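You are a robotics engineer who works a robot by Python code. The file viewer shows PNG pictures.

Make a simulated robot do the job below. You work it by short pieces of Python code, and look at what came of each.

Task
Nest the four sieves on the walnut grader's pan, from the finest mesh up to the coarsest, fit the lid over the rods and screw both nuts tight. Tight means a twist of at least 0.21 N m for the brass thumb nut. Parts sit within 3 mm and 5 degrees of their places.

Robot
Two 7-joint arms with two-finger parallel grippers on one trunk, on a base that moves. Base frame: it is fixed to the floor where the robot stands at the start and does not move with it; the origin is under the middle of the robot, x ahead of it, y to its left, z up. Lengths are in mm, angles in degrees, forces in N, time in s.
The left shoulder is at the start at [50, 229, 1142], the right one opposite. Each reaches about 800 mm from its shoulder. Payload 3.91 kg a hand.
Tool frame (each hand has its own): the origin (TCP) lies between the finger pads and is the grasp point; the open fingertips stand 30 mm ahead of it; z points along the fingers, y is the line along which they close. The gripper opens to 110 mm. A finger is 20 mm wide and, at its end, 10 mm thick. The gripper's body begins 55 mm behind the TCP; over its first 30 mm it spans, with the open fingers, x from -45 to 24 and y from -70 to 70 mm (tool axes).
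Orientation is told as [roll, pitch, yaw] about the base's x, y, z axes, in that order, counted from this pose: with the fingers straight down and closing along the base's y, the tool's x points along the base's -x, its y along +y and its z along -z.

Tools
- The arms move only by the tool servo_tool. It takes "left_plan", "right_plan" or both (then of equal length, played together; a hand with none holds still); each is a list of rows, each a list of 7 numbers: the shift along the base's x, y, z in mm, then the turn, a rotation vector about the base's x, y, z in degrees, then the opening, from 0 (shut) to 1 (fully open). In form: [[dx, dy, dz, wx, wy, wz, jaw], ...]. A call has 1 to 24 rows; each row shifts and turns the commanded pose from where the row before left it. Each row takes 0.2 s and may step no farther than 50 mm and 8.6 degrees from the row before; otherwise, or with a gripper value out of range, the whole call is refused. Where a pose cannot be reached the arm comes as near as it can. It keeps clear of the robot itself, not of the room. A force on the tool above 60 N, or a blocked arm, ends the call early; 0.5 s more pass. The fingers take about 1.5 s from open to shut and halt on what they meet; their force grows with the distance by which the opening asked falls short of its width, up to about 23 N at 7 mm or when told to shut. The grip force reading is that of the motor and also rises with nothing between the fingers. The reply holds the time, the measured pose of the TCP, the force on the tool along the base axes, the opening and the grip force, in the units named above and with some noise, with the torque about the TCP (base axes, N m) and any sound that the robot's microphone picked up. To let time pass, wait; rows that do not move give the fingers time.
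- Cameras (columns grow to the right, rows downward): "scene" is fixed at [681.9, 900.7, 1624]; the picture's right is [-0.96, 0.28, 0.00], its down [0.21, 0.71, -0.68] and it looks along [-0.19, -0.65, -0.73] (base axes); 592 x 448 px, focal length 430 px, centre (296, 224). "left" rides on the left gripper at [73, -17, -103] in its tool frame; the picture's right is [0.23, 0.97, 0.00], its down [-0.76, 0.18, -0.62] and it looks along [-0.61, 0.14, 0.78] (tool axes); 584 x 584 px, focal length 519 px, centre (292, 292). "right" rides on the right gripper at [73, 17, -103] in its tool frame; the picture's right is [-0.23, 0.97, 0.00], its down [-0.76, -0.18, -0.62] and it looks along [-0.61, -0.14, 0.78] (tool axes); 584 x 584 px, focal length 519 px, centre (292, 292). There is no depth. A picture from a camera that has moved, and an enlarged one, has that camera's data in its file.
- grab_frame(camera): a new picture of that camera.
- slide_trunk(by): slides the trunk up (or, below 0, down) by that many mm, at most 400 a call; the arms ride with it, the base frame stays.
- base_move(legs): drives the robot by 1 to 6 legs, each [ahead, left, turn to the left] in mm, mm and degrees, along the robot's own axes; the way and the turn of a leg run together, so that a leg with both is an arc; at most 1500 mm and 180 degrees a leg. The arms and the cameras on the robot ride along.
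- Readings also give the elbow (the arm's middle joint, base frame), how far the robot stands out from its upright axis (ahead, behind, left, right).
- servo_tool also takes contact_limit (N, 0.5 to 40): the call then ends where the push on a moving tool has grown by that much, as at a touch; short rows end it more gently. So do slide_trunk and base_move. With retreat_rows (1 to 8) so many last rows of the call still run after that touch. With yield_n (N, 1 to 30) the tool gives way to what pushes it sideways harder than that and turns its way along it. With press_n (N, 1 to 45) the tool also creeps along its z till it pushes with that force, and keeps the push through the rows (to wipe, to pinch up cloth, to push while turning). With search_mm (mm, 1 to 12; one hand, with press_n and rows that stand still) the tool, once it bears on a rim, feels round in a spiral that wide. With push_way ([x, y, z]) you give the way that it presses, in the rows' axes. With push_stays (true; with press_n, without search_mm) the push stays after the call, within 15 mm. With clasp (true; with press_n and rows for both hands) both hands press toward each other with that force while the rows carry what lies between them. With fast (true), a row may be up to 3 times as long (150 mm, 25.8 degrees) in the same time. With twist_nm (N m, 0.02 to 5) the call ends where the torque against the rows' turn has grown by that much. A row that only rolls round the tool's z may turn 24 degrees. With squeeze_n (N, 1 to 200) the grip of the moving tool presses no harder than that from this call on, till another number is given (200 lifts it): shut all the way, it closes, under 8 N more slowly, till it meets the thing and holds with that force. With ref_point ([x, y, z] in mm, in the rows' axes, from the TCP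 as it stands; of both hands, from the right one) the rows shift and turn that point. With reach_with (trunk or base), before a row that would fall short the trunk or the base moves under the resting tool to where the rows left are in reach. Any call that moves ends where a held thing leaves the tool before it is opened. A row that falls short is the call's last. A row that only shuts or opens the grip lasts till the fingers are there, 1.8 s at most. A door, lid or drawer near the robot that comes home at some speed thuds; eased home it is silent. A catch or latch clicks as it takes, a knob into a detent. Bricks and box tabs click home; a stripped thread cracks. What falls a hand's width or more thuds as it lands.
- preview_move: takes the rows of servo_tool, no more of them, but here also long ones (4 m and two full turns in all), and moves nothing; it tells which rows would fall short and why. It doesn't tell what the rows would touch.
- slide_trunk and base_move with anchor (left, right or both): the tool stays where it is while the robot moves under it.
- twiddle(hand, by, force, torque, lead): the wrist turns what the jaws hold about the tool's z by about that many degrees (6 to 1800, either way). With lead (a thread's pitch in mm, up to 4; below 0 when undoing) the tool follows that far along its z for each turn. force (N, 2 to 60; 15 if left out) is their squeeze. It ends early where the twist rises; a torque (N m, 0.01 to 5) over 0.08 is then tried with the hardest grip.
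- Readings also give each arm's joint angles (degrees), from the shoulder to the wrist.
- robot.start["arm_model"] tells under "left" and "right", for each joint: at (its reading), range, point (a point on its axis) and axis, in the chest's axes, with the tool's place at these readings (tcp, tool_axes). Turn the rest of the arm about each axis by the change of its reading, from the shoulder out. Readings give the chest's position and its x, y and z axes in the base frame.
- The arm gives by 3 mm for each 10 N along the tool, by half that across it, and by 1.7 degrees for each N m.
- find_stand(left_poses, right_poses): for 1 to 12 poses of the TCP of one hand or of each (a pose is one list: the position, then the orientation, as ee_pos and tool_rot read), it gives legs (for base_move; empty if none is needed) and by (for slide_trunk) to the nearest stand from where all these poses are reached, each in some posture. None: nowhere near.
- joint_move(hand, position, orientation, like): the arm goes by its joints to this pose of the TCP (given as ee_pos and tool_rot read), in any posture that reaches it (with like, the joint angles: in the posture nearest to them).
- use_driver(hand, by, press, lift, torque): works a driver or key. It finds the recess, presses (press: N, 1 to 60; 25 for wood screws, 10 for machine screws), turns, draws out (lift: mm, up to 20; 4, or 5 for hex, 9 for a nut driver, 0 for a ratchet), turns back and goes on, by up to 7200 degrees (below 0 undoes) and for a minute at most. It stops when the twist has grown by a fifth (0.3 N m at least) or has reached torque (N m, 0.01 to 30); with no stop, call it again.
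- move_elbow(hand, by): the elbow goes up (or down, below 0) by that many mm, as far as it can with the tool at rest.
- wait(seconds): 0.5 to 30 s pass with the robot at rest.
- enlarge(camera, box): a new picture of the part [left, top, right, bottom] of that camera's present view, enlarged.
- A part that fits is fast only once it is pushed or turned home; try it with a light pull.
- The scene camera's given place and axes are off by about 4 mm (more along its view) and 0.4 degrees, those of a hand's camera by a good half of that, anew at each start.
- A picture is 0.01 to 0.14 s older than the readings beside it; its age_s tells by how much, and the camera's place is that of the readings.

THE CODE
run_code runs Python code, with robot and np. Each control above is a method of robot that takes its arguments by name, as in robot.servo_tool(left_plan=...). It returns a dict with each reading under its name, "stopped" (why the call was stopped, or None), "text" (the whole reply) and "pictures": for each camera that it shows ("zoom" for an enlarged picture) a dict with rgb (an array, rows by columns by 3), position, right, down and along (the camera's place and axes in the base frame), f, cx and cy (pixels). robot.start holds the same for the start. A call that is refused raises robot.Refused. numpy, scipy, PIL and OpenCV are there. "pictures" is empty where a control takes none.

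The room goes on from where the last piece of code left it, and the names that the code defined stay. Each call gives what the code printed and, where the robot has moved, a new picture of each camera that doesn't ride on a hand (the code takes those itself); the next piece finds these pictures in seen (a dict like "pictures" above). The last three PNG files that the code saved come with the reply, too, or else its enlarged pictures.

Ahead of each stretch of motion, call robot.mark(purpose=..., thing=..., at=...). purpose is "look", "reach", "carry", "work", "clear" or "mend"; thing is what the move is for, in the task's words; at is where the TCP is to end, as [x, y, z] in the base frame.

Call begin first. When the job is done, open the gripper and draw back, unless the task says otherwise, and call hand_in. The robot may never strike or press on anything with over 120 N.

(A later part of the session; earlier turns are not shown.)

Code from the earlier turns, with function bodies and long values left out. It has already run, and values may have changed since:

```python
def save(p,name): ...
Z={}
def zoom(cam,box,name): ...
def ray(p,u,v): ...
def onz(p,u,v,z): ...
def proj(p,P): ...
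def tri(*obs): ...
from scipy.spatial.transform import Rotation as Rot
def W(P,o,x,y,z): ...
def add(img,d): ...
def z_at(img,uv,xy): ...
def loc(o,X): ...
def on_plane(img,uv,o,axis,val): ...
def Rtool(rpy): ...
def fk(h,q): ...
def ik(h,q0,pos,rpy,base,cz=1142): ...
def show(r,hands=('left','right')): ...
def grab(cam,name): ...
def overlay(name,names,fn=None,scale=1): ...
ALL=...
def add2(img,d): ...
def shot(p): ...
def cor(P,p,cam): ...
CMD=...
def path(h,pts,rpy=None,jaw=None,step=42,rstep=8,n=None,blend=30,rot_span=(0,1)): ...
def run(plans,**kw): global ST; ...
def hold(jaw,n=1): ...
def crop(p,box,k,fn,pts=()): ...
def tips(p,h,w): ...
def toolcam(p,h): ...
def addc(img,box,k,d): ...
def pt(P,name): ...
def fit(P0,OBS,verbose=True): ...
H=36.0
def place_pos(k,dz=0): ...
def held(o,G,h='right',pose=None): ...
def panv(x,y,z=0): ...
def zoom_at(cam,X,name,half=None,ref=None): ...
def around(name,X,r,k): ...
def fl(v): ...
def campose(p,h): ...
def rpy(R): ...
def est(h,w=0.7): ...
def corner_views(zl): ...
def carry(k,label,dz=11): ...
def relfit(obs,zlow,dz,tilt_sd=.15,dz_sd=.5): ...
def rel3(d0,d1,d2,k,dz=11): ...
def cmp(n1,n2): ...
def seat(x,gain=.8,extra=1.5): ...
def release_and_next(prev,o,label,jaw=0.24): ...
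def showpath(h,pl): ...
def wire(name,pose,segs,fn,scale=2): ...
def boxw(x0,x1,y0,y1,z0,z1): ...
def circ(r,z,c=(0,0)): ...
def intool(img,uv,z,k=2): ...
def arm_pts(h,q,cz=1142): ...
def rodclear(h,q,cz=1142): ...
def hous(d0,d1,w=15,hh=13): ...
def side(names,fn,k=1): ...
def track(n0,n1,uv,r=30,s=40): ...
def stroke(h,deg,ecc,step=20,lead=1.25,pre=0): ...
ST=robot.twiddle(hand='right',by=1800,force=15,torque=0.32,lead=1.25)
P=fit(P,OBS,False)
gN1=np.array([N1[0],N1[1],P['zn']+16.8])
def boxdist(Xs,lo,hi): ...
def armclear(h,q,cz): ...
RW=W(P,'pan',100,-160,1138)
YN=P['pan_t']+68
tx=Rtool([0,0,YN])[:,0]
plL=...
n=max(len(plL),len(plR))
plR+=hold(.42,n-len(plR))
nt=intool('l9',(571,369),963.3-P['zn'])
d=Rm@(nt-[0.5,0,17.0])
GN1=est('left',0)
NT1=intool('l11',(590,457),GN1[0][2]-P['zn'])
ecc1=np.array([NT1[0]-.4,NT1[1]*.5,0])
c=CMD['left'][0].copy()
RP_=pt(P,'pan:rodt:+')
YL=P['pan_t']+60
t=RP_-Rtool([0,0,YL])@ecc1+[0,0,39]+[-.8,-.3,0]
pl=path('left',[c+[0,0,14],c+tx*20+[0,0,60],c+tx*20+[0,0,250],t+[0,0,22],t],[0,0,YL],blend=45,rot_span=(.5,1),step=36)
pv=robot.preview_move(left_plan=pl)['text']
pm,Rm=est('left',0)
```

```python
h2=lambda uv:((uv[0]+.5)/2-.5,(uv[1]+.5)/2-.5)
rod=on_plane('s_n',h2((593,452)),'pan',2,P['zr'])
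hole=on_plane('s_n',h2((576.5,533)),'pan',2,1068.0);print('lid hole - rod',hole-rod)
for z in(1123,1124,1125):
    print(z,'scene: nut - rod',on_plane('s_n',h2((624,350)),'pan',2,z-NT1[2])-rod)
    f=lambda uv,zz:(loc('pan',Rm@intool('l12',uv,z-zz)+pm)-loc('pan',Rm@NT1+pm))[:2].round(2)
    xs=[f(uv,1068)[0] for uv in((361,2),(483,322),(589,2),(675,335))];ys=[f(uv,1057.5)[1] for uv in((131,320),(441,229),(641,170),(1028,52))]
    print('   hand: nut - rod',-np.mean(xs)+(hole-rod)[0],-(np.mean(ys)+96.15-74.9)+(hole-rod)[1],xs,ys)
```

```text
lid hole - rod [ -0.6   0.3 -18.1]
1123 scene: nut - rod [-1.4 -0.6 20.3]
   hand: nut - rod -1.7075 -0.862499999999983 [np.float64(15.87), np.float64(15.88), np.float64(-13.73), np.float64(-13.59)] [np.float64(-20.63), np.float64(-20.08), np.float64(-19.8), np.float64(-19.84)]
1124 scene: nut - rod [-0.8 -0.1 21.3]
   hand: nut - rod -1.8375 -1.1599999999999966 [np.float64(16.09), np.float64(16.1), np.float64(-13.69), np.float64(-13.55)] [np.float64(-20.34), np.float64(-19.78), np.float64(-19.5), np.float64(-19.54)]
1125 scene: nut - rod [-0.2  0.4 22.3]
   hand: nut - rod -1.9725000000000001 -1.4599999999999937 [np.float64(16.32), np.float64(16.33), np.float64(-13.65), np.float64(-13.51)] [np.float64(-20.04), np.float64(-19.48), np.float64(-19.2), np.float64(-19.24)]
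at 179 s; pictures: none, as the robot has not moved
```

```python
d=panv(1.6,0.7)
z0=CMD['left'][0].copy()+d;Rl=CMD['left'][1].copy()
run({'left':[[float(d[0]),float(d[1]),-1,0,0,0,0],[0,0,-1,0,0,0,0]]+[[0,0,-1.6,0,0,0,0]]*11},contact_limit=4)
pm,Rm=est('left',0)
grab('left','l13');zoom_at('scene',RP_,'s_n');overlay('s_n',['pan:rodt:+'],scale=2)
```

```text
stopped: stopped in row 13 (left hand): the force on the tool changed by as much as was asked; the commanded pose now lies on the row's line, as far along as the tool got clock 182.6
left ee_pos=[432.9, 562.0, 1106.8] tool_rot=[0.2, 0.2, 72.8] ft_force=[-3.0, 0.5, 0.2] ft_torque=[0.02, 0.05, 0.01] grip_width=29.4 gripper_force=23.2 joint angles=[123.2, 47.5, -122.5, 108.7, 109.3, -77.3, 113.1] elbow=[198.5, 734.0, 1357.4]
cmd {'left': array([ 432.9,  562. , 1106.8])}
["left joints allow a turn about the tool's z of: [290.0, -60.0]", "stopped in row 13 (left hand): the force on the tool changed by as much as was asked; the commanded pose now lies on the row's line, as far along as the tool got"]
cam [ 432.2  563.1 1106.5] [ 0.2   0.11 72.81] read [432.9, 562.0, 1106.8] [0.2, 0.2, 72.8] cmd [ 432.9  562.  1106.8] [ 0.2  0.2 72.8]
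at 183 s; pictures: scene, l13.png, s_n.png
```

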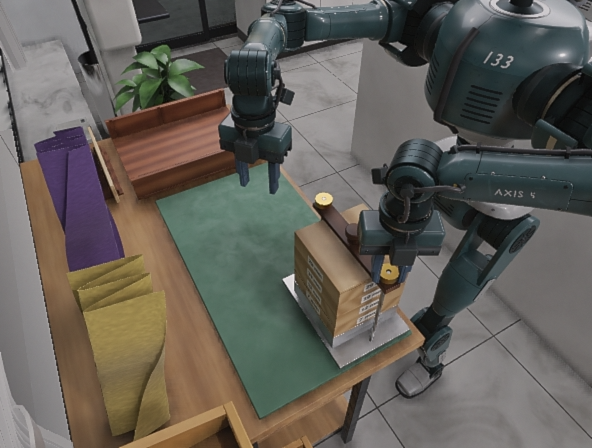

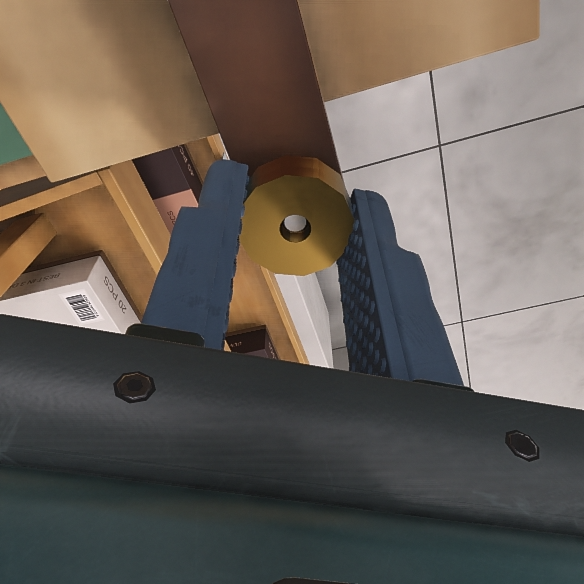

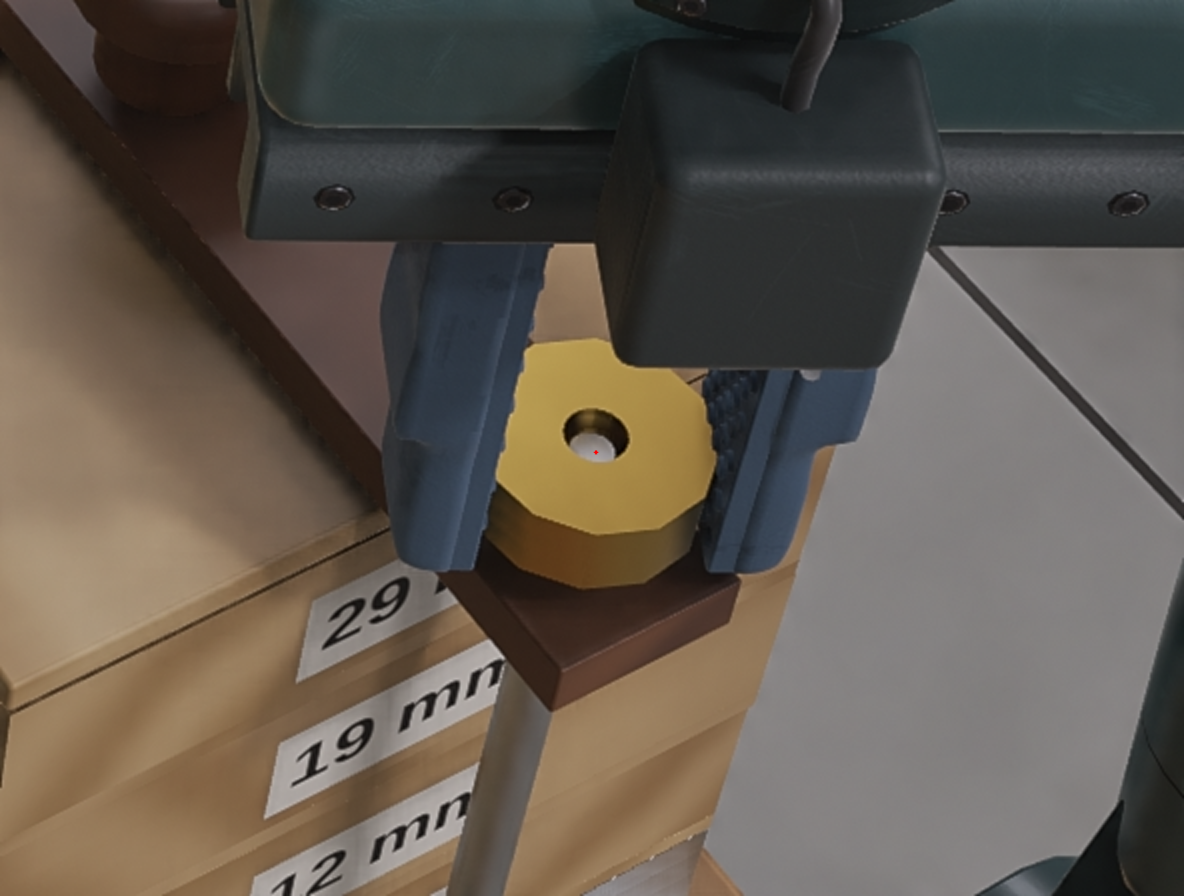

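```python
robot.mark(purpose='work',thing='second brass thumb nut',at=fl([RP_[0],RP_[1],1102.5]))
e1=np.array([0.75,0,0]);R=CMD['left'][1].copy();rows=[];n=13
axis=R@e1+[-0.4,0,0];pos=np.zeros(3)
for i in range(n):
    R=Rot.from_euler('z',-20,degrees=True).as_matrix()@R
    new=axis-R@e1*min(1,(n-1-i)/3);d=new-pos;pos=new
    rows.append([float(d[0]),float(d[1]),-1.25*20/360-(.3 if i==0 else 0),0,0,-20,0])
run({'left':rows},twist_nm=0.18);turned=260
def regrip(h,back,shift=(0,0)):
    n=int(np.ceil(back/24))
    run({h:hold(.36)+[[shift[0]/n,shift[1]/n,0,0,0,back/n,.36]]*n+hold(.36)+hold(0,2)})
print(intool('l13',(590,457),NT1[2]))
grab('left','l14');zoom_at('scene',RP_,'s_n');overlay('s_n',['pan:rodt:+'],scale=2)
```

```text
stopped: None clock 185.8
left ee_pos=[430.6, 561.7, 1106.0] tool_rot=[0.1, -0.1, 172.6] ft_force=[-7.2, -1.2, -0.2] ft_torque=[0.09, 0.21, 0.05] grip_width=29.4 gripper_force=22.5 joint angles=[109.3, 51.5, -104.5, 109.2, 101.7, -86.9, -144.0] elbow=[201.5, 753.5, 1307.9]
cmd {'left': array([ 432.3,  561.3, 1105.6])}
["left joints allow a turn about the tool's z of: [30.0, -320.0]"]
[ 1.35325083  0.07826697 16.64864956]
at 186 s; pictures: scene, l14.png, s_n.png
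```

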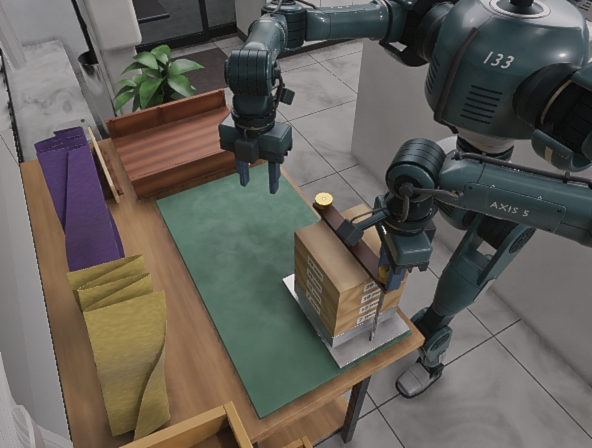

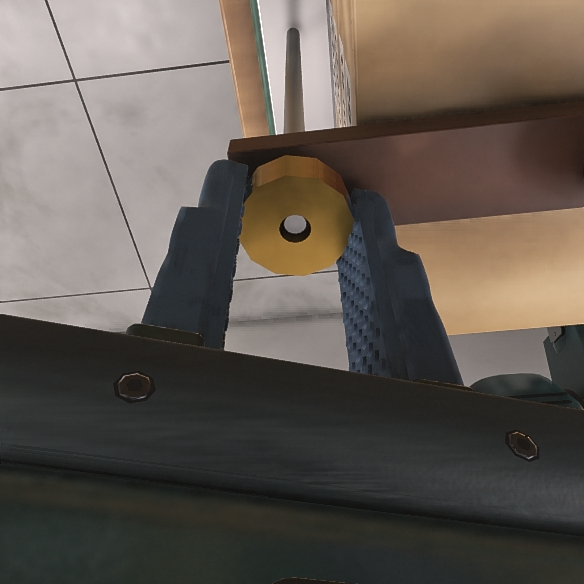

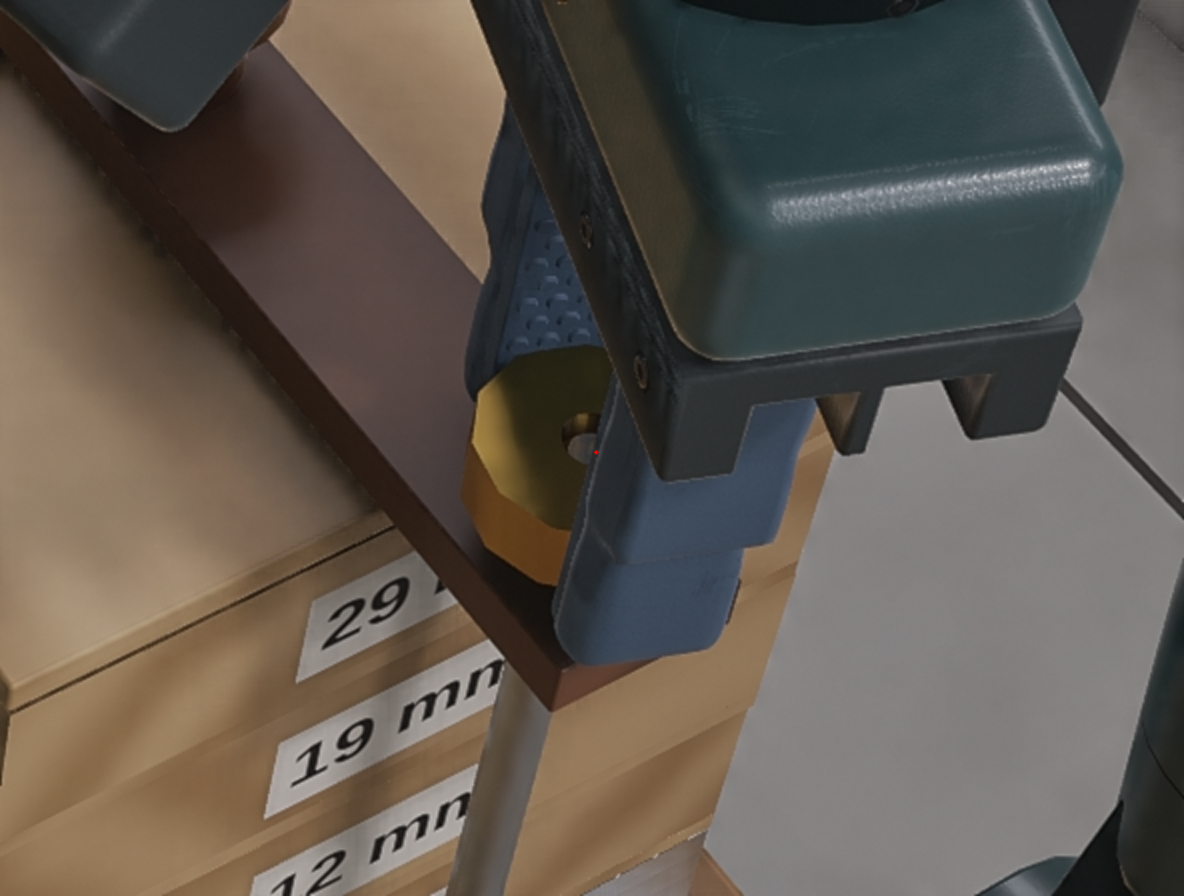

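```python
for k in range(2):
    regrip('left',300,(-0.2,-0.2) if k==0 else (0,0))
    grab('left',f'l15{k}')
    run({'left':[[0,0,-1.25*20/360,0,0,-20,0]]*15},twist_nm=0.18);turned+=300
    if ST['stopped'] or np.linalg.norm(ST['left_ft_force'])>10: break
print(turned)
grab('left','l16');side(['l150','l16'],'b.png')
zoom('scene',[280,175,430,325],'s_h');corner_views(P['zp']+4*H)
```

```text
stopped: None clock 190.8
left ee_pos=[432.1, 562.0, 1105.1] tool_rot=[0.4, 0.2, 113.1] ft_force=[-2.8, -1.7, 0.8] ft_torque=[-0.04, 0.07, -0.02] grip_width=31.2 gripper_force=23.4 joint angles=[124.8, 46.7, -124.8, 108.9, 110.3, -75.8, 153.1] elbow=[195.9, 734.9, 1364.5]
cmd {'left': array([ 432.1,  561.1, 1105.6])}
["left joints allow a turn about the tool's z of: [330.0, -20.0]"]
stopped: None clock 194.2
left ee_pos=[430.9, 561.4, 1103.8] tool_rot=[0.1, -0.1, 172.8] ft_force=[-3.6, -1.3, 2.9] ft_torque=[0.02, 0.09, -0.01] grip_width=31.2 gripper_force=22.6 joint angles=[108.3, 51.5, -103.6, 109.1, 101.1, -87.3, -143.6] elbow=[202.0, 754.3, 1303.4]
cmd {'left': array([ 432.1,  561.1, 1104.6])}
["left joints allow a turn about the tool's z of: [30.0, -320.0]"]
stopped: None clock 198.8
left ee_pos=[431.4, 560.4, 1102.6] tool_rot=[0.2, -0.2, 113.2] ft_force=[-1.0, -0.5, 0.5] ft_torque=[0.02, -0.01, 0.06] grip_width=31.2 gripper_force=22.6 joint angles=[123.3, 47.2, -123.3, 109.2, 108.9, -76.4, 154.0] elbow=[196.1, 738.9, 1359.0]
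cmd {'left': array([ 432.1,  561.1, 1104.6])}
["left joints allow a turn about the tool's z of: [330.0, -20.0]"]
stopped: None clock 202.3
left ee_pos=[431.3, 560.9, 1101.3] tool_rot=[0.1, -0.1, 172.8] ft_force=[-3.2, -2.5, -0.2] ft_torque=[-0.02, 0.0, 0.0] grip_width=31.2 gripper_force=22.9 joint angles=[107.4, 51.7, -103.0, 109.3, 100.4, -87.2, -143.5] elbow=[199.8, 755.6, 1302.3]
cmd {'left': array([ 432.1,  561.1, 1103.5])}
["left joints allow a turn about the tool's z of: [30.0, -320.0]"]
860
at 202 s; pictures: scene, b.png, s_h.png, a.png
```

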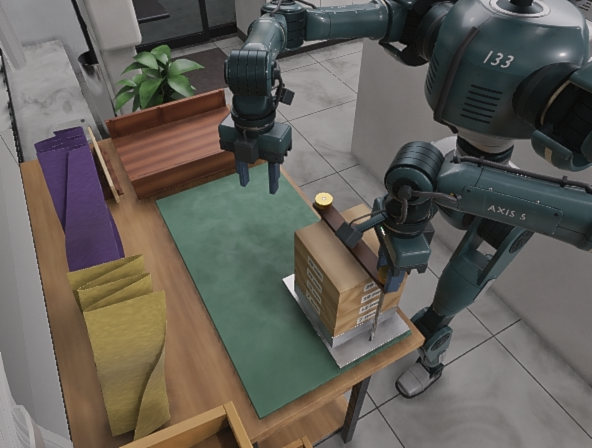

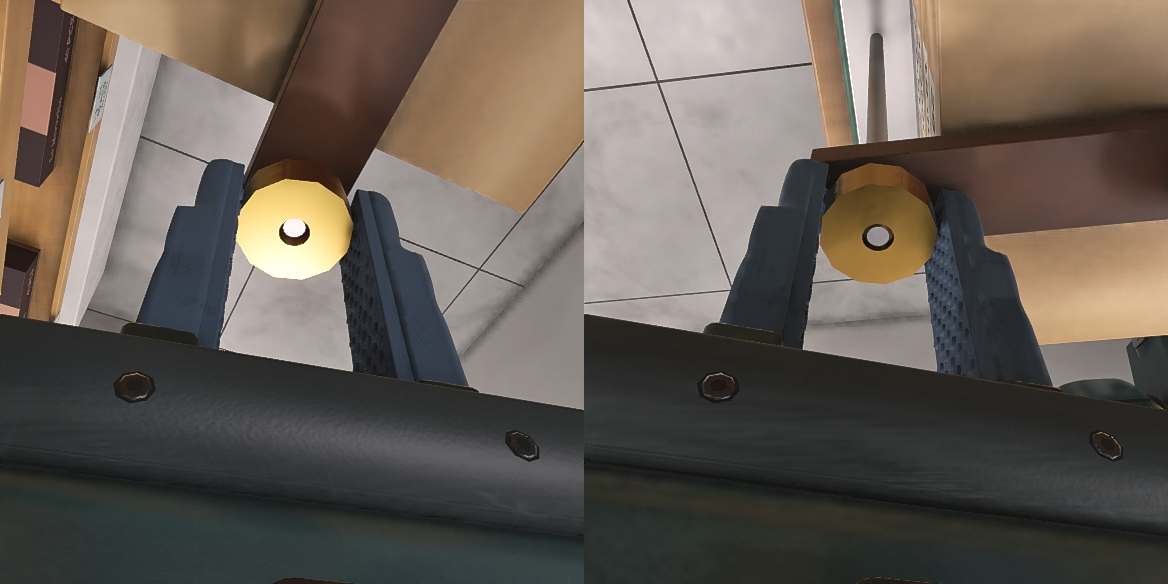

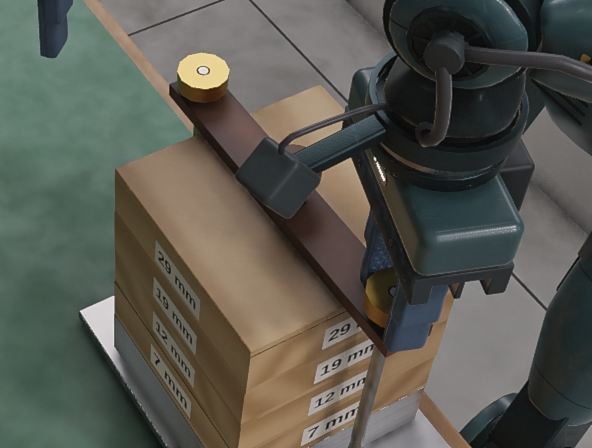

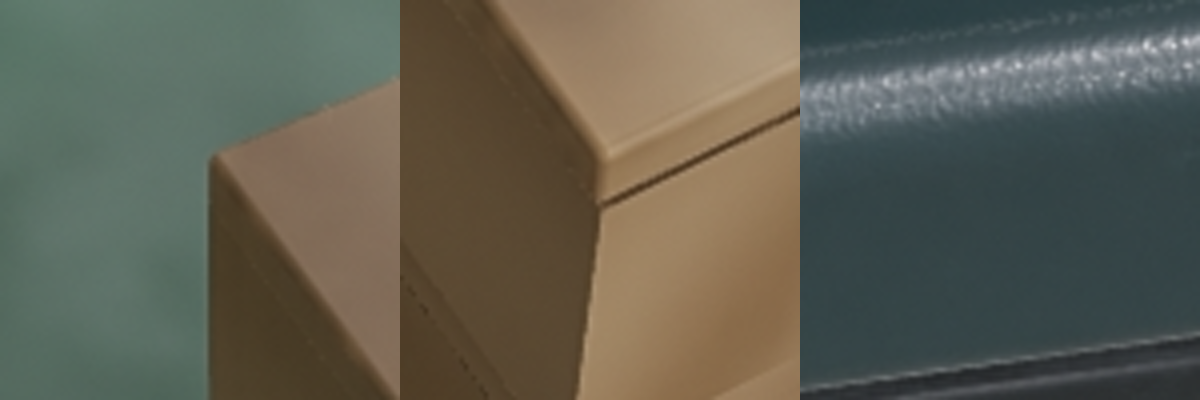

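```python
def regrip(h,back,shift=(0,0,0)):
    n=int(np.ceil(back/24))
    run({h:hold(.36)+[[shift[0]/n,shift[1]/n,shift[2]/n,0,0,back/n,.36]]*n+hold(.36)+hold(0,2)})
def turn(steps): return [[0,0,-1.25*a/360,0,0,-float(a),0] for a in steps]
regrip('left',311.5,(-.25,-.25,1.6))
y0=ST['left_tool_rot'][2]
run({'left':turn([20]*11+[15,10,8]+[6]*10)},twist_nm=0.12)
print('turned',(y0-ST['left_tool_rot'][2])%360)
grab('left','l17')
zoom('scene',[280,175,430,325],'s_h');corner_views(P['zp']+4*H)
```

```text
stopped: None clock 206.5
left ee_pos=[431.6, 562.0, 1103.0] tool_rot=[0.2, 0.0, 124.5] ft_force=[-2.3, -1.1, -0.1] ft_torque=[0.01, 0.0, 0.02] grip_width=30.8 gripper_force=23.5 joint angles=[123.9, 47.1, -123.8, 109.0, 109.5, -76.1, 164.8] elbow=[193.3, 736.8, 1358.9]
cmd {'left': array([ 431.8,  560.8, 1105.1])}
["left joints allow a turn about the tool's z of: [340.0, -10.0]"]
stopped: stopped in row 14 (left hand): the torque grew by the amount asked; the commanded pose is now the measured one clock 209.8
left ee_pos=[431.2, 561.4, 1101.9] tool_rot=[-0.1, 0.0, -117.7] ft_force=[-0.2, -0.6, -0.1] ft_torque=[-0.02, 0.04, -0.1] grip_width=29.3 gripper_force=23.0 joint angles=[110.0, 51.4, -105.9, 109.2, 101.7, -85.9, -74.3] elbow=[199.1, 752.5, 1309.8]
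cmd {'left': array([ 431.2,  561.4, 1101.9])}
["left joints allow a turn about the tool's z of: [100.0, -250.0]", 'stopped in row 14 (left hand): the torque grew by the amount asked; the commanded pose is now the measured one']
turned 242.2
at 210 s; pictures: scene, l17.png, s_h.png, a.png
```

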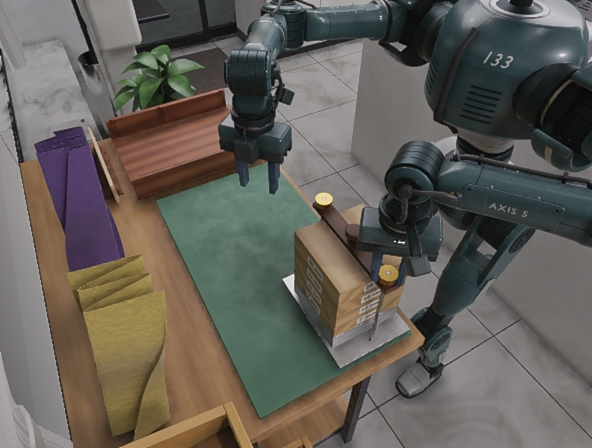

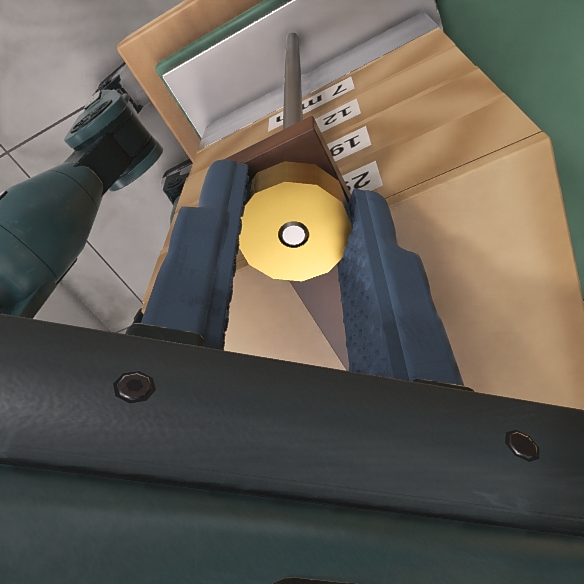

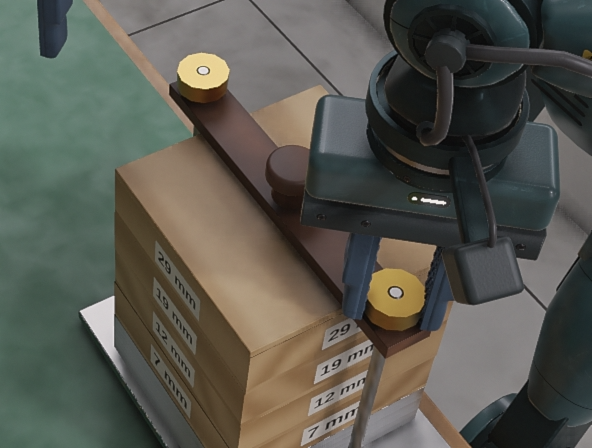

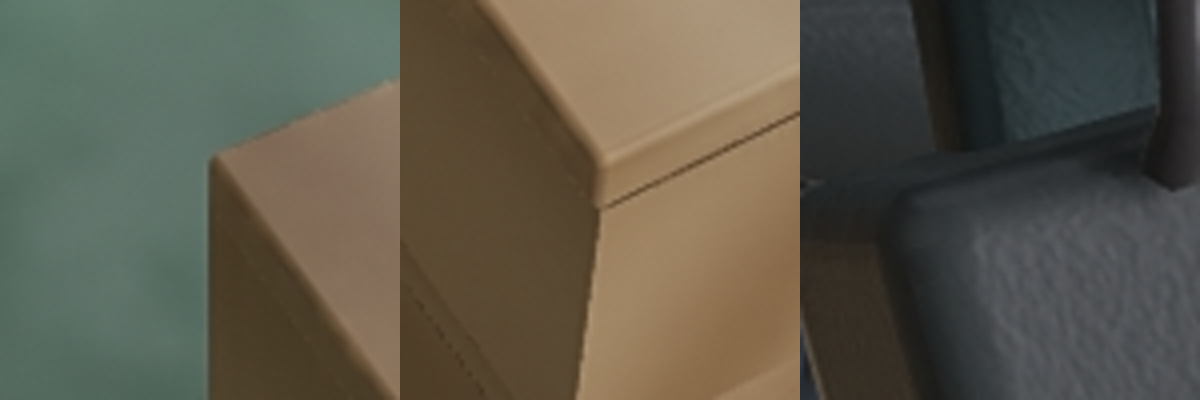

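```python
def tighten(h,goal=0.31,first=4,maxdeg=70):
    global ST
    tot=0;step=first;log=[]
    while tot<maxdeg:
        tq0=ST[h+'_ft_torque'][2]
        n=max(1,int(np.ceil(step/2)))
        ST=robot.servo_tool(**{h+'_plan':turn([step/n]*n)},twist_nm=float(max(0.14,0.42-tq0)))
        tot+=step;tq=ST[h+'_ft_torque'][2]
        print(round(tot,1),ST[h+'_tool_rot'][2],ST[h+'_ft_torque'],ST[h+'_ft_force'],ST[h+'_grip_width'],ST['stopped'],[l for l in ST['text'].split('\n') if 'sound' in l or 'hear' in l])
        if tq>=goal or ST['stopped']: break
        slope=max((tq-tq0)/step,0.012);step=float(np.clip((goal+.02-tq)/slope,1,8))
    CMD[h]=[np.array(ST[h+'_ee_pos'],float),Rtool(ST[h+'_tool_rot'])]
zoom_at('scene',RP_,'s_b4')
tighten('left')
grab('left','l18');zoom_at('scene',RP_,'s_af');side(['l17','l18'],'a.png');side(['s_b4','s_af'],'b.png')
```

```text
4 -121.1 [-0.02, -0.02, 0.15] [0.6, -1.0, 0.5] 29.3 None []
6.9 -123.8 [-0.03, -0.08, 0.2] [-1.0, -0.4, 0.0] 29.3 None []
14.4 -131.3 [-0.03, 0.01, 0.3] [-0.1, -0.6, 0.4] 29.3 None []
16.6 -133.7 [0.01, -0.03, 0.21] [0.1, 0.1, -0.5] 29.3 None []
24.6 -141.1 [-0.03, 0.02, 0.38] [0.4, -1.4, 0.1] 29.3 None []
at 215 s; pictures: scene, l18.png, a.png, b.png
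```

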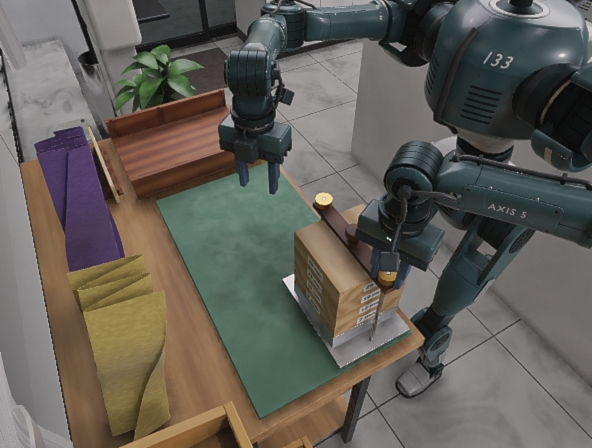

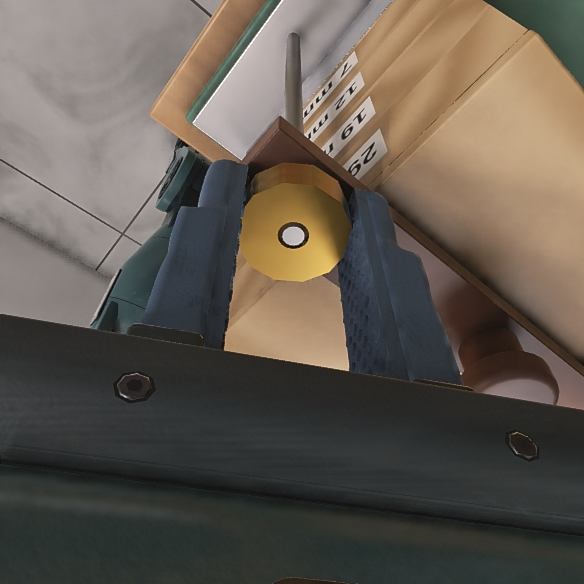

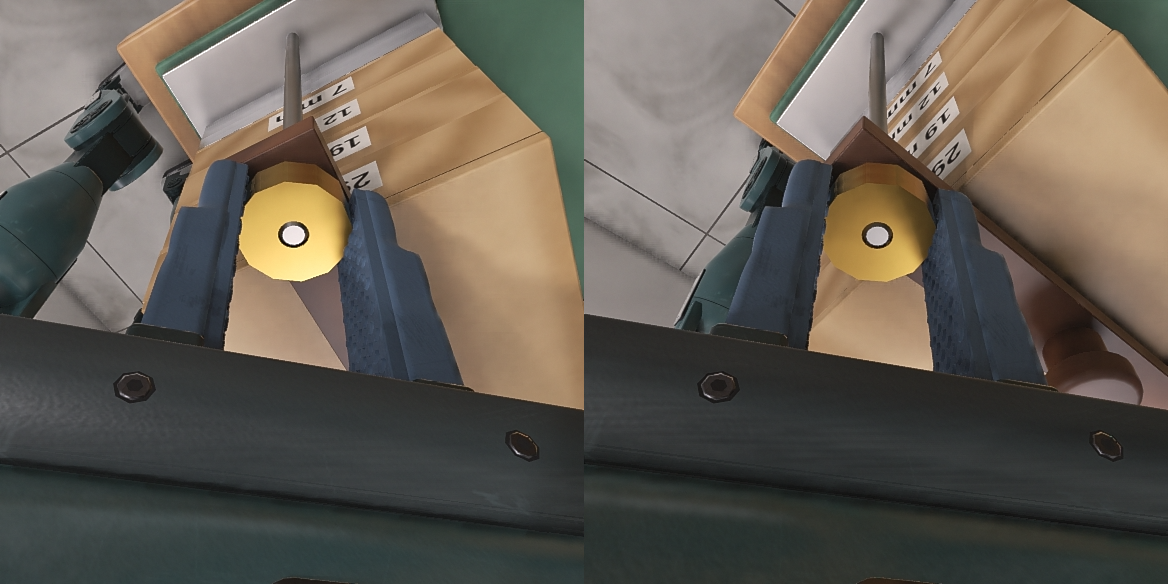

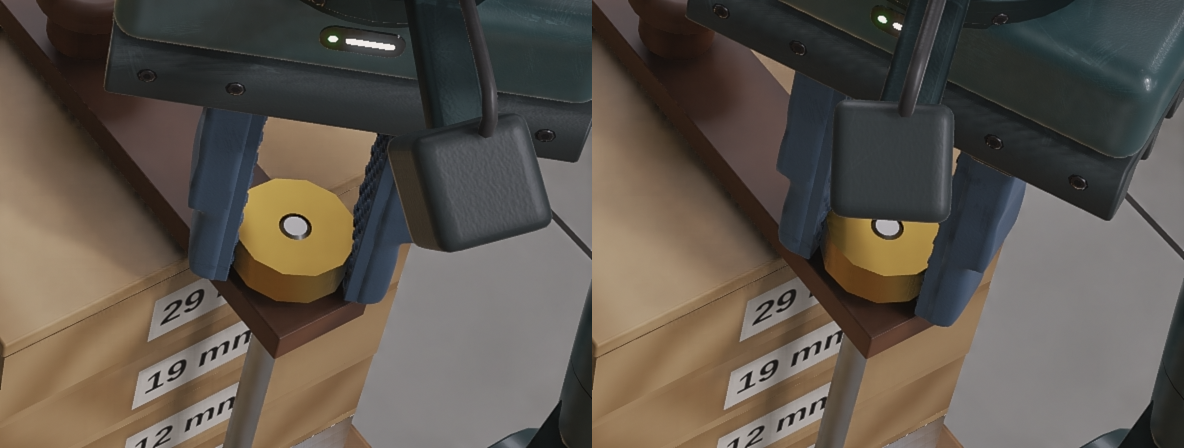

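```python
r=robot.wait(seconds=0.5);print('held twist',r['left_ft_torque'])
LW=W(P,'pan',-90,210,1165)
robot.mark(purpose='clear',thing='second brass thumb nut',at=fl(LW))
run({'left':hold(.44)})
c=CMD['left'][0].copy()
plL=path('left',[c+[0,0,45],LW],None,jaw=.44,blend=22,step=34)
t=np.array([473.6,373.6,1103.0])
plR=path('right',[t+[0,0,36],t],[0,0,53.2],jaw=.42,blend=16,step=28)
n=max(len(plL),len(plR));plL+=hold(.44,n-len(plL));plR=hold(.42,n-len(plR))+plR
showpath('left',plL);print();showpath('right',plR)
pv=robot.preview_move(left_plan=plL,right_plan=plR)['text'];print(pv)
robot.mark(purpose='reach',thing='brass thumb nut',at=fl(t))
if 'every row' in pv: run({'left':plL,'right':plR})
pm,Rm=est('right',0)
grab('right','r30');overlay('r30',[],scale=2)
zoom('scene',[280,175,430,325],'s_h');
```

```text
held twist [0.01, -0.01, 0.33]
stopped: None clock 217.1
left ee_pos=[431.6, 561.5, 1101.8] tool_rot=[0.0, -0.2, -142.0] ft_force=[-0.1, 0.4, -0.3] ft_torque=[-0.01, 0.01, 0.01] grip_width=48.0 gripper_force=0.0 joint angles=[109.3, 51.3, -105.0, 109.0, 101.5, -86.5, -98.7] elbow=[201.5, 753.4, 1307.5]
cmd {'left': array([ 431.6,  561.5, 1101.9])}
["left joints allow a turn about the tool's z of: [70.0, -270.0]"]
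[   1   96 1112] [   0   97 1134] [ -15  115 1150] [ -33  138 1154] [ -52  162 1157] [ -70  185 1161] [ -84  202 1164] [ -90  210 1165] 
[  93 -156 1138] [  78 -146 1138] [  58 -133 1138] [  37 -120 1139] [  17 -107 1139] [   1  -97 1129] [   0  -96 1111] [   0  -96 1103] every row is in reach
stopped: None clock 219.2
left ee_pos=[317.9, 654.9, 1165.6] tool_rot=[0.1, -0.1, -142.0] ft_force=[0.8, -0.3, 0.5] ft_torque=[0.0, 0.03, -0.01] grip_width=48.0 gripper_force=0.0 joint angles=[119.7, 78.3, -99.5, 122.1, 105.8, -103.3, -109.3] elbow=[61.4, 792.5, 1283.5]
right ee_pos=[473.8, 373.3, 1104.0] tool_rot=[0.2, -0.2, 53.2] ft_force=[0.4, 0.2, -0.5] ft_torque=[-0.04, -0.01, 0.01] grip_width=46.0 gripper_force=0.0 joint angles=[91.4, 9.4, -82.7, 88.7, -88.7, 97.4, -141.5] elbow=[461.7, 76.4, 1253.3]
cmd {'left': array([ 318.2,  652.6, 1165. ]), 'right': array([ 473.6,  373.6, 1103. ])}
["left joints allow a turn about the tool's z of: [60.0, -280.0]", "right joints allow a turn about the tool's z of: [310.0, -30.0]"]
cam [ 472.5  373.6 1103.7] [ 0.15 -0.13 53.25] read [473.8, 373.3, 1104.0] [0.2, -0.2, 53.2] cmd [ 473.6  373.6 1103. ] [ 0.   0.  53.2]
at 219 s; pictures: scene, r30.png, s_h.png
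```

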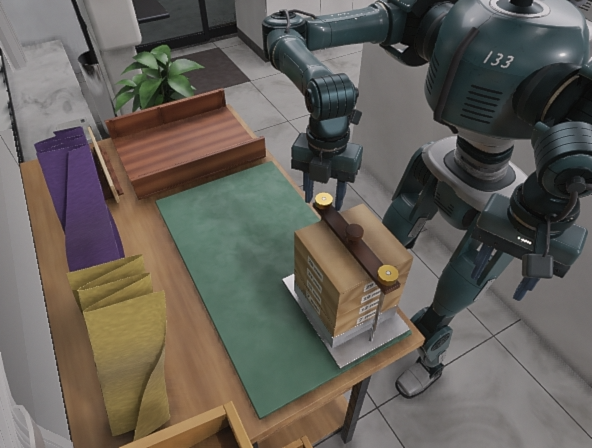

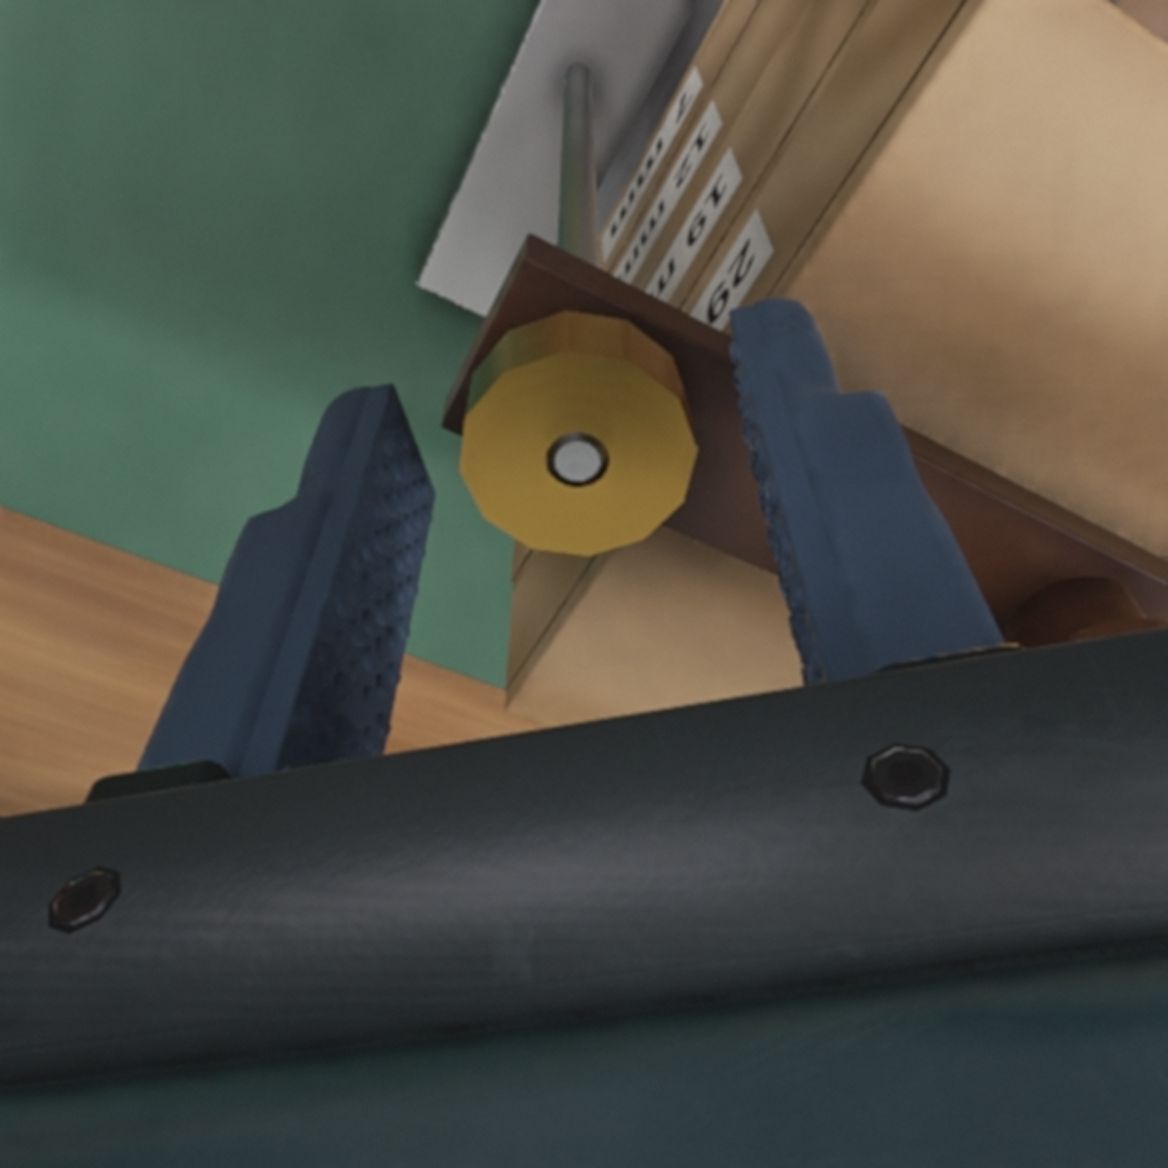

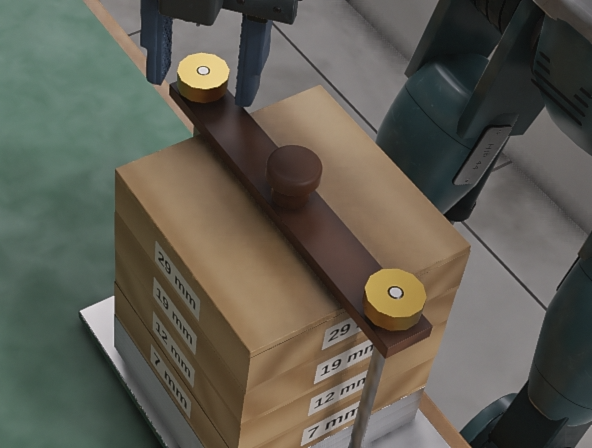

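```python
robot.mark(purpose='work',thing='brass thumb nut',at=fl(t))
run({'right':hold(0,2)})
grab('right','r31')
tighten('right',goal=0.31,first=6,maxdeg=60)
r=robot.wait(seconds=0.5);print('held twist',r['right_ft_torque'])
grab('right','r32');side(['r31','r32'],'b.png')
zoom('scene',[280,175,430,325],'s_h');corner_views(P['zp']+4*H)
```

```text
stopped: None clock 220.1
right ee_pos=[473.8, 373.5, 1103.8] tool_rot=[0.2, -0.2, 53.2] ft_force=[-0.5, -0.3, 0.6] ft_torque=[-0.01, -0.05, 0.03] grip_width=29.3 gripper_force=23.0 joint angles=[91.4, 9.4, -82.7, 88.7, -88.7, 97.4, -141.4] elbow=[461.7, 76.4, 1253.3]
cmd {'right': array([ 473.6,  373.6, 1103. ])}
["right joints allow a turn about the tool's z of: [310.0, -30.0]"]
6 47.8 [-0.02, 0.0, 0.18] [0.8, -0.4, 0.0] 29.3 None []
12.0 41.7 [0.05, -0.06, 0.33] [-0.3, -0.7, 0.3] 29.3 None []
held twist [0.03, -0.04, 0.15]
at 223 s; pictures: scene, b.png, s_h.png, a.png
```

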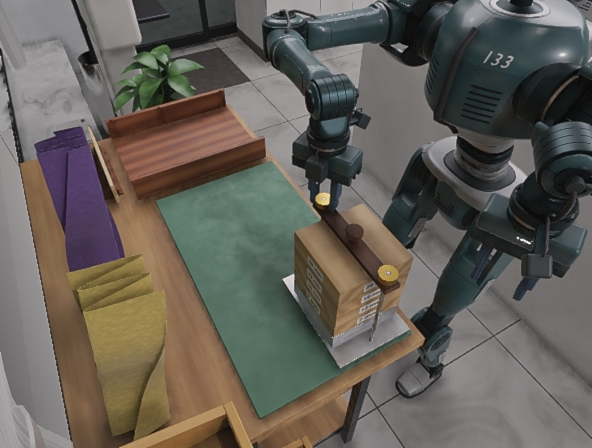

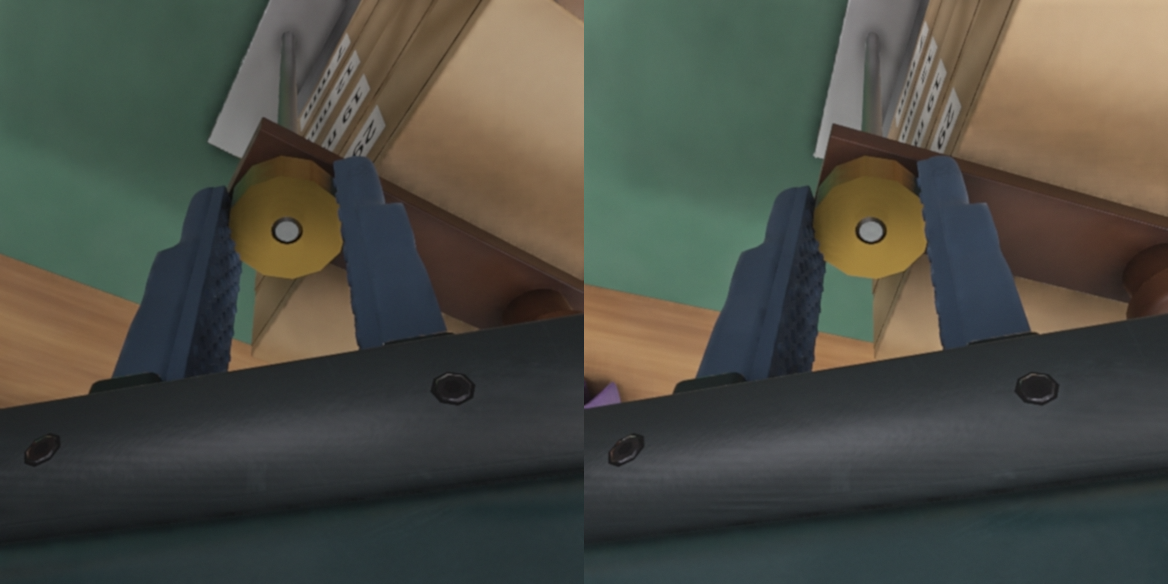

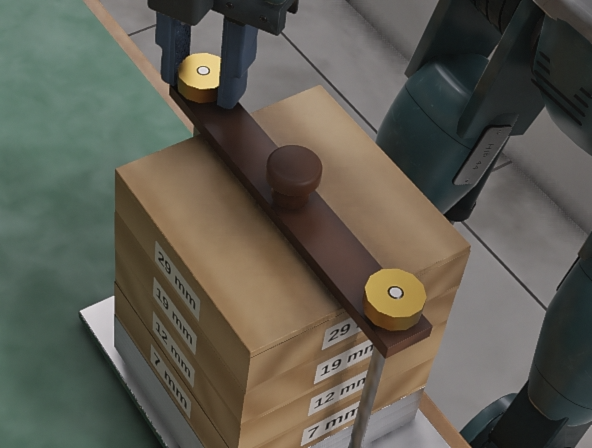

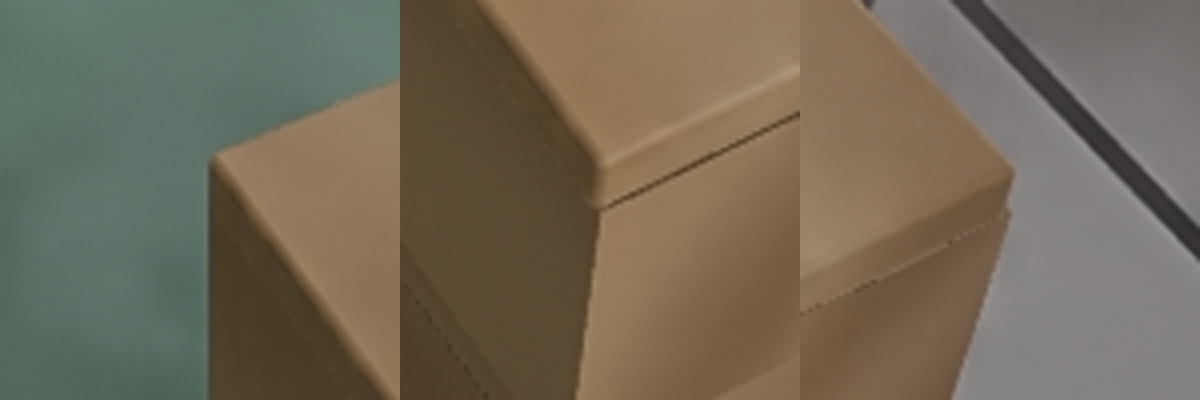

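```python
run({'right':turn([2,2,1.5,1.5])},twist_nm=0.28)
r=robot.wait(seconds=0.5);print('held twist',r['right_ft_torque'],r['right_tool_rot']);print([l for l in r['text'].split('\n') if not l.startswith(('left','right','chest'))])
grab('right','r33');side(['r32','r33'],'b.png')
```

```text
stopped: None clock 224.2
right ee_pos=[473.5, 373.5, 1103.8] tool_rot=[0.2, -0.1, 35.2] ft_force=[0.5, 0.1, 0.0] ft_torque=[-0.04, -0.03, 0.37] grip_width=29.3 gripper_force=22.5 joint angles=[91.5, 9.4, -82.9, 88.8, -88.7, 97.2, -123.1] elbow=[464.8, 76.3, 1254.5]
cmd {'right': array([ 473.7,  373.5, 1103.8])}
["right joints allow a turn about the tool's z of: [290.0, -50.0]"]
held twist [-0.04, -0.08, 0.28] [0.1, -0.1, 34.9]
['clock: 224.7', 'trunk travel left (down, up): [-463.0, 40.0]', 'robot x, y, heading: [56.1, 252.8, 12.2]', 'stands out: [480.0, 295.0, 592.0, 316.0]']
at 225 s; pictures: scene, r33.png, b.png
```

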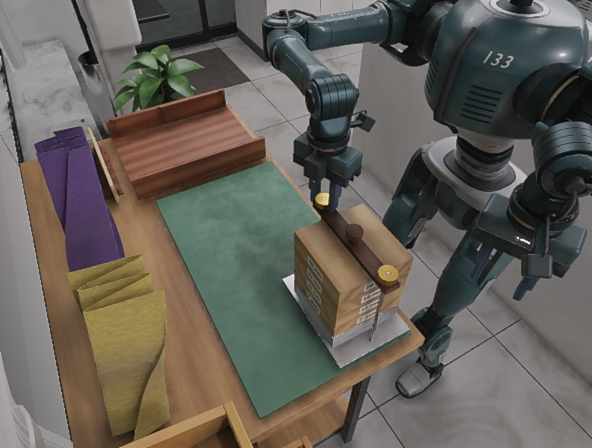

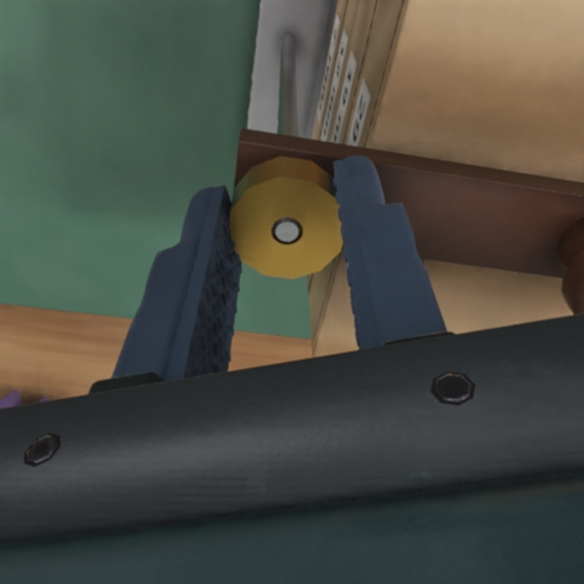

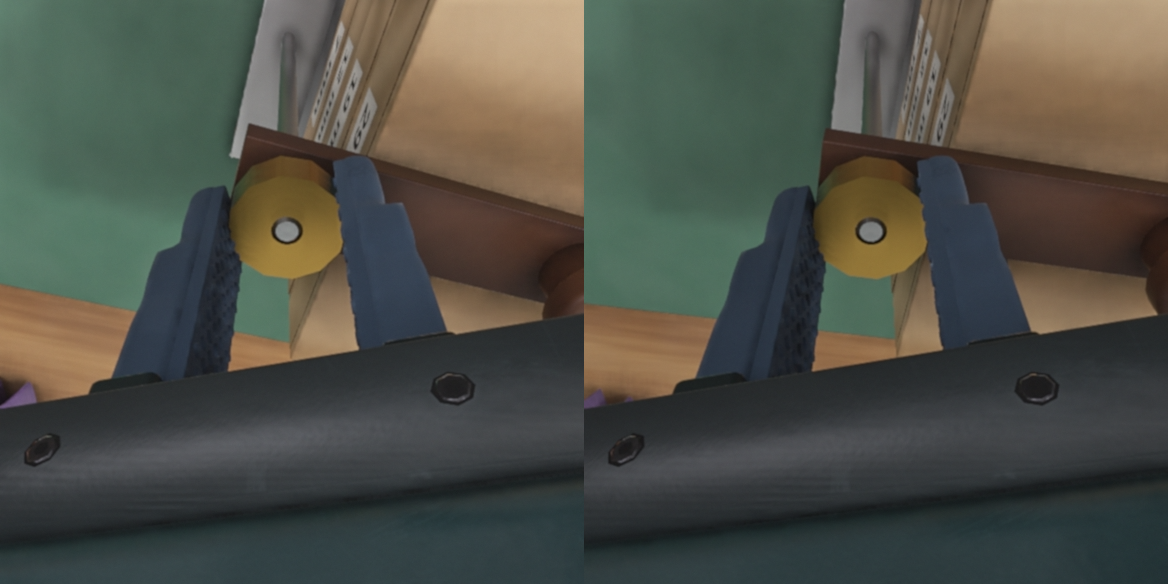

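```python
RW=W(P,'pan',-40,-230,1175)
robot.mark(purpose='clear',thing='brass thumb nut',at=fl(RW))
run({'right':hold(.46)})
c=CMD['right'][0].copy()
pl=path('right',[c+[0,0,45],RW],None,jaw=.8,blend=22,step=34)
print(robot.preview_move(right_plan=pl)['text'])
run({'right':pl})
pts=[W(P,'pan',sx*P['a'],sy*P['a'],z) for sx,sy in((1,-1),(1,1),(-1,1)) for z in [P['zp']+H*k for k in range(5)]+[P['zp']+4*H+6]]
zoom('scene',[275,180,425,375],'s_fin');overlay('s_fin',pts+['pan:base:+-','pan:base:++','pan:base:-+','pan:rodt:+','pan:rodt:-'],scale=2)
grab('right','r_fin');overlay('r_fin',[W(P,'pan',sx*P['a'],-P['a'],P['zp']+H*k) for sx in(1,-1) for k in range(5)],scale=2)
Z['s_end']=robot.grab_frame(camera='scene')['pictures']['scene'];side(['s0','s_end'],'a.png')
```

```text
stopped: None clock 225.5
right ee_pos=[473.6, 373.5, 1103.8] tool_rot=[0.1, -0.1, 34.3] ft_force=[0.4, 0.7, 0.9] ft_torque=[-0.02, 0.0, -0.04] grip_width=50.0 gripper_force=0.2 joint angles=[91.5, 9.4, -82.9, 88.8, -88.7, 97.2, -122.4] elbow=[464.8, 76.3, 1254.5]
cmd {'right': array([ 473.7,  373.5, 1103.8])}
["right joints allow a turn about the tool's z of: [290.0, -50.0]"]
every row is in reach
stopped: None clock 227.5
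right ee_pos=[462.9, 234.9, 1174.6] tool_rot=[0.2, -0.2, 34.4] ft_force=[-0.3, -0.6, 0.0] ft_torque=[-0.02, 0.0, 0.01] grip_width=88.3 gripper_force=0.1 joint angles=[102.7, 34.5, -82.2, 109.8, -74.8, 100.1, -124.5] elbow=[440.8, -63.2, 1308.8]
cmd {'right': array([ 463.9,  234.4, 1175. ])}
["right joints allow a turn about the tool's z of: [330.0, -50.0]"]
at 228 s; pictures: scene, s_fin.png, r_fin.png, a.png
```

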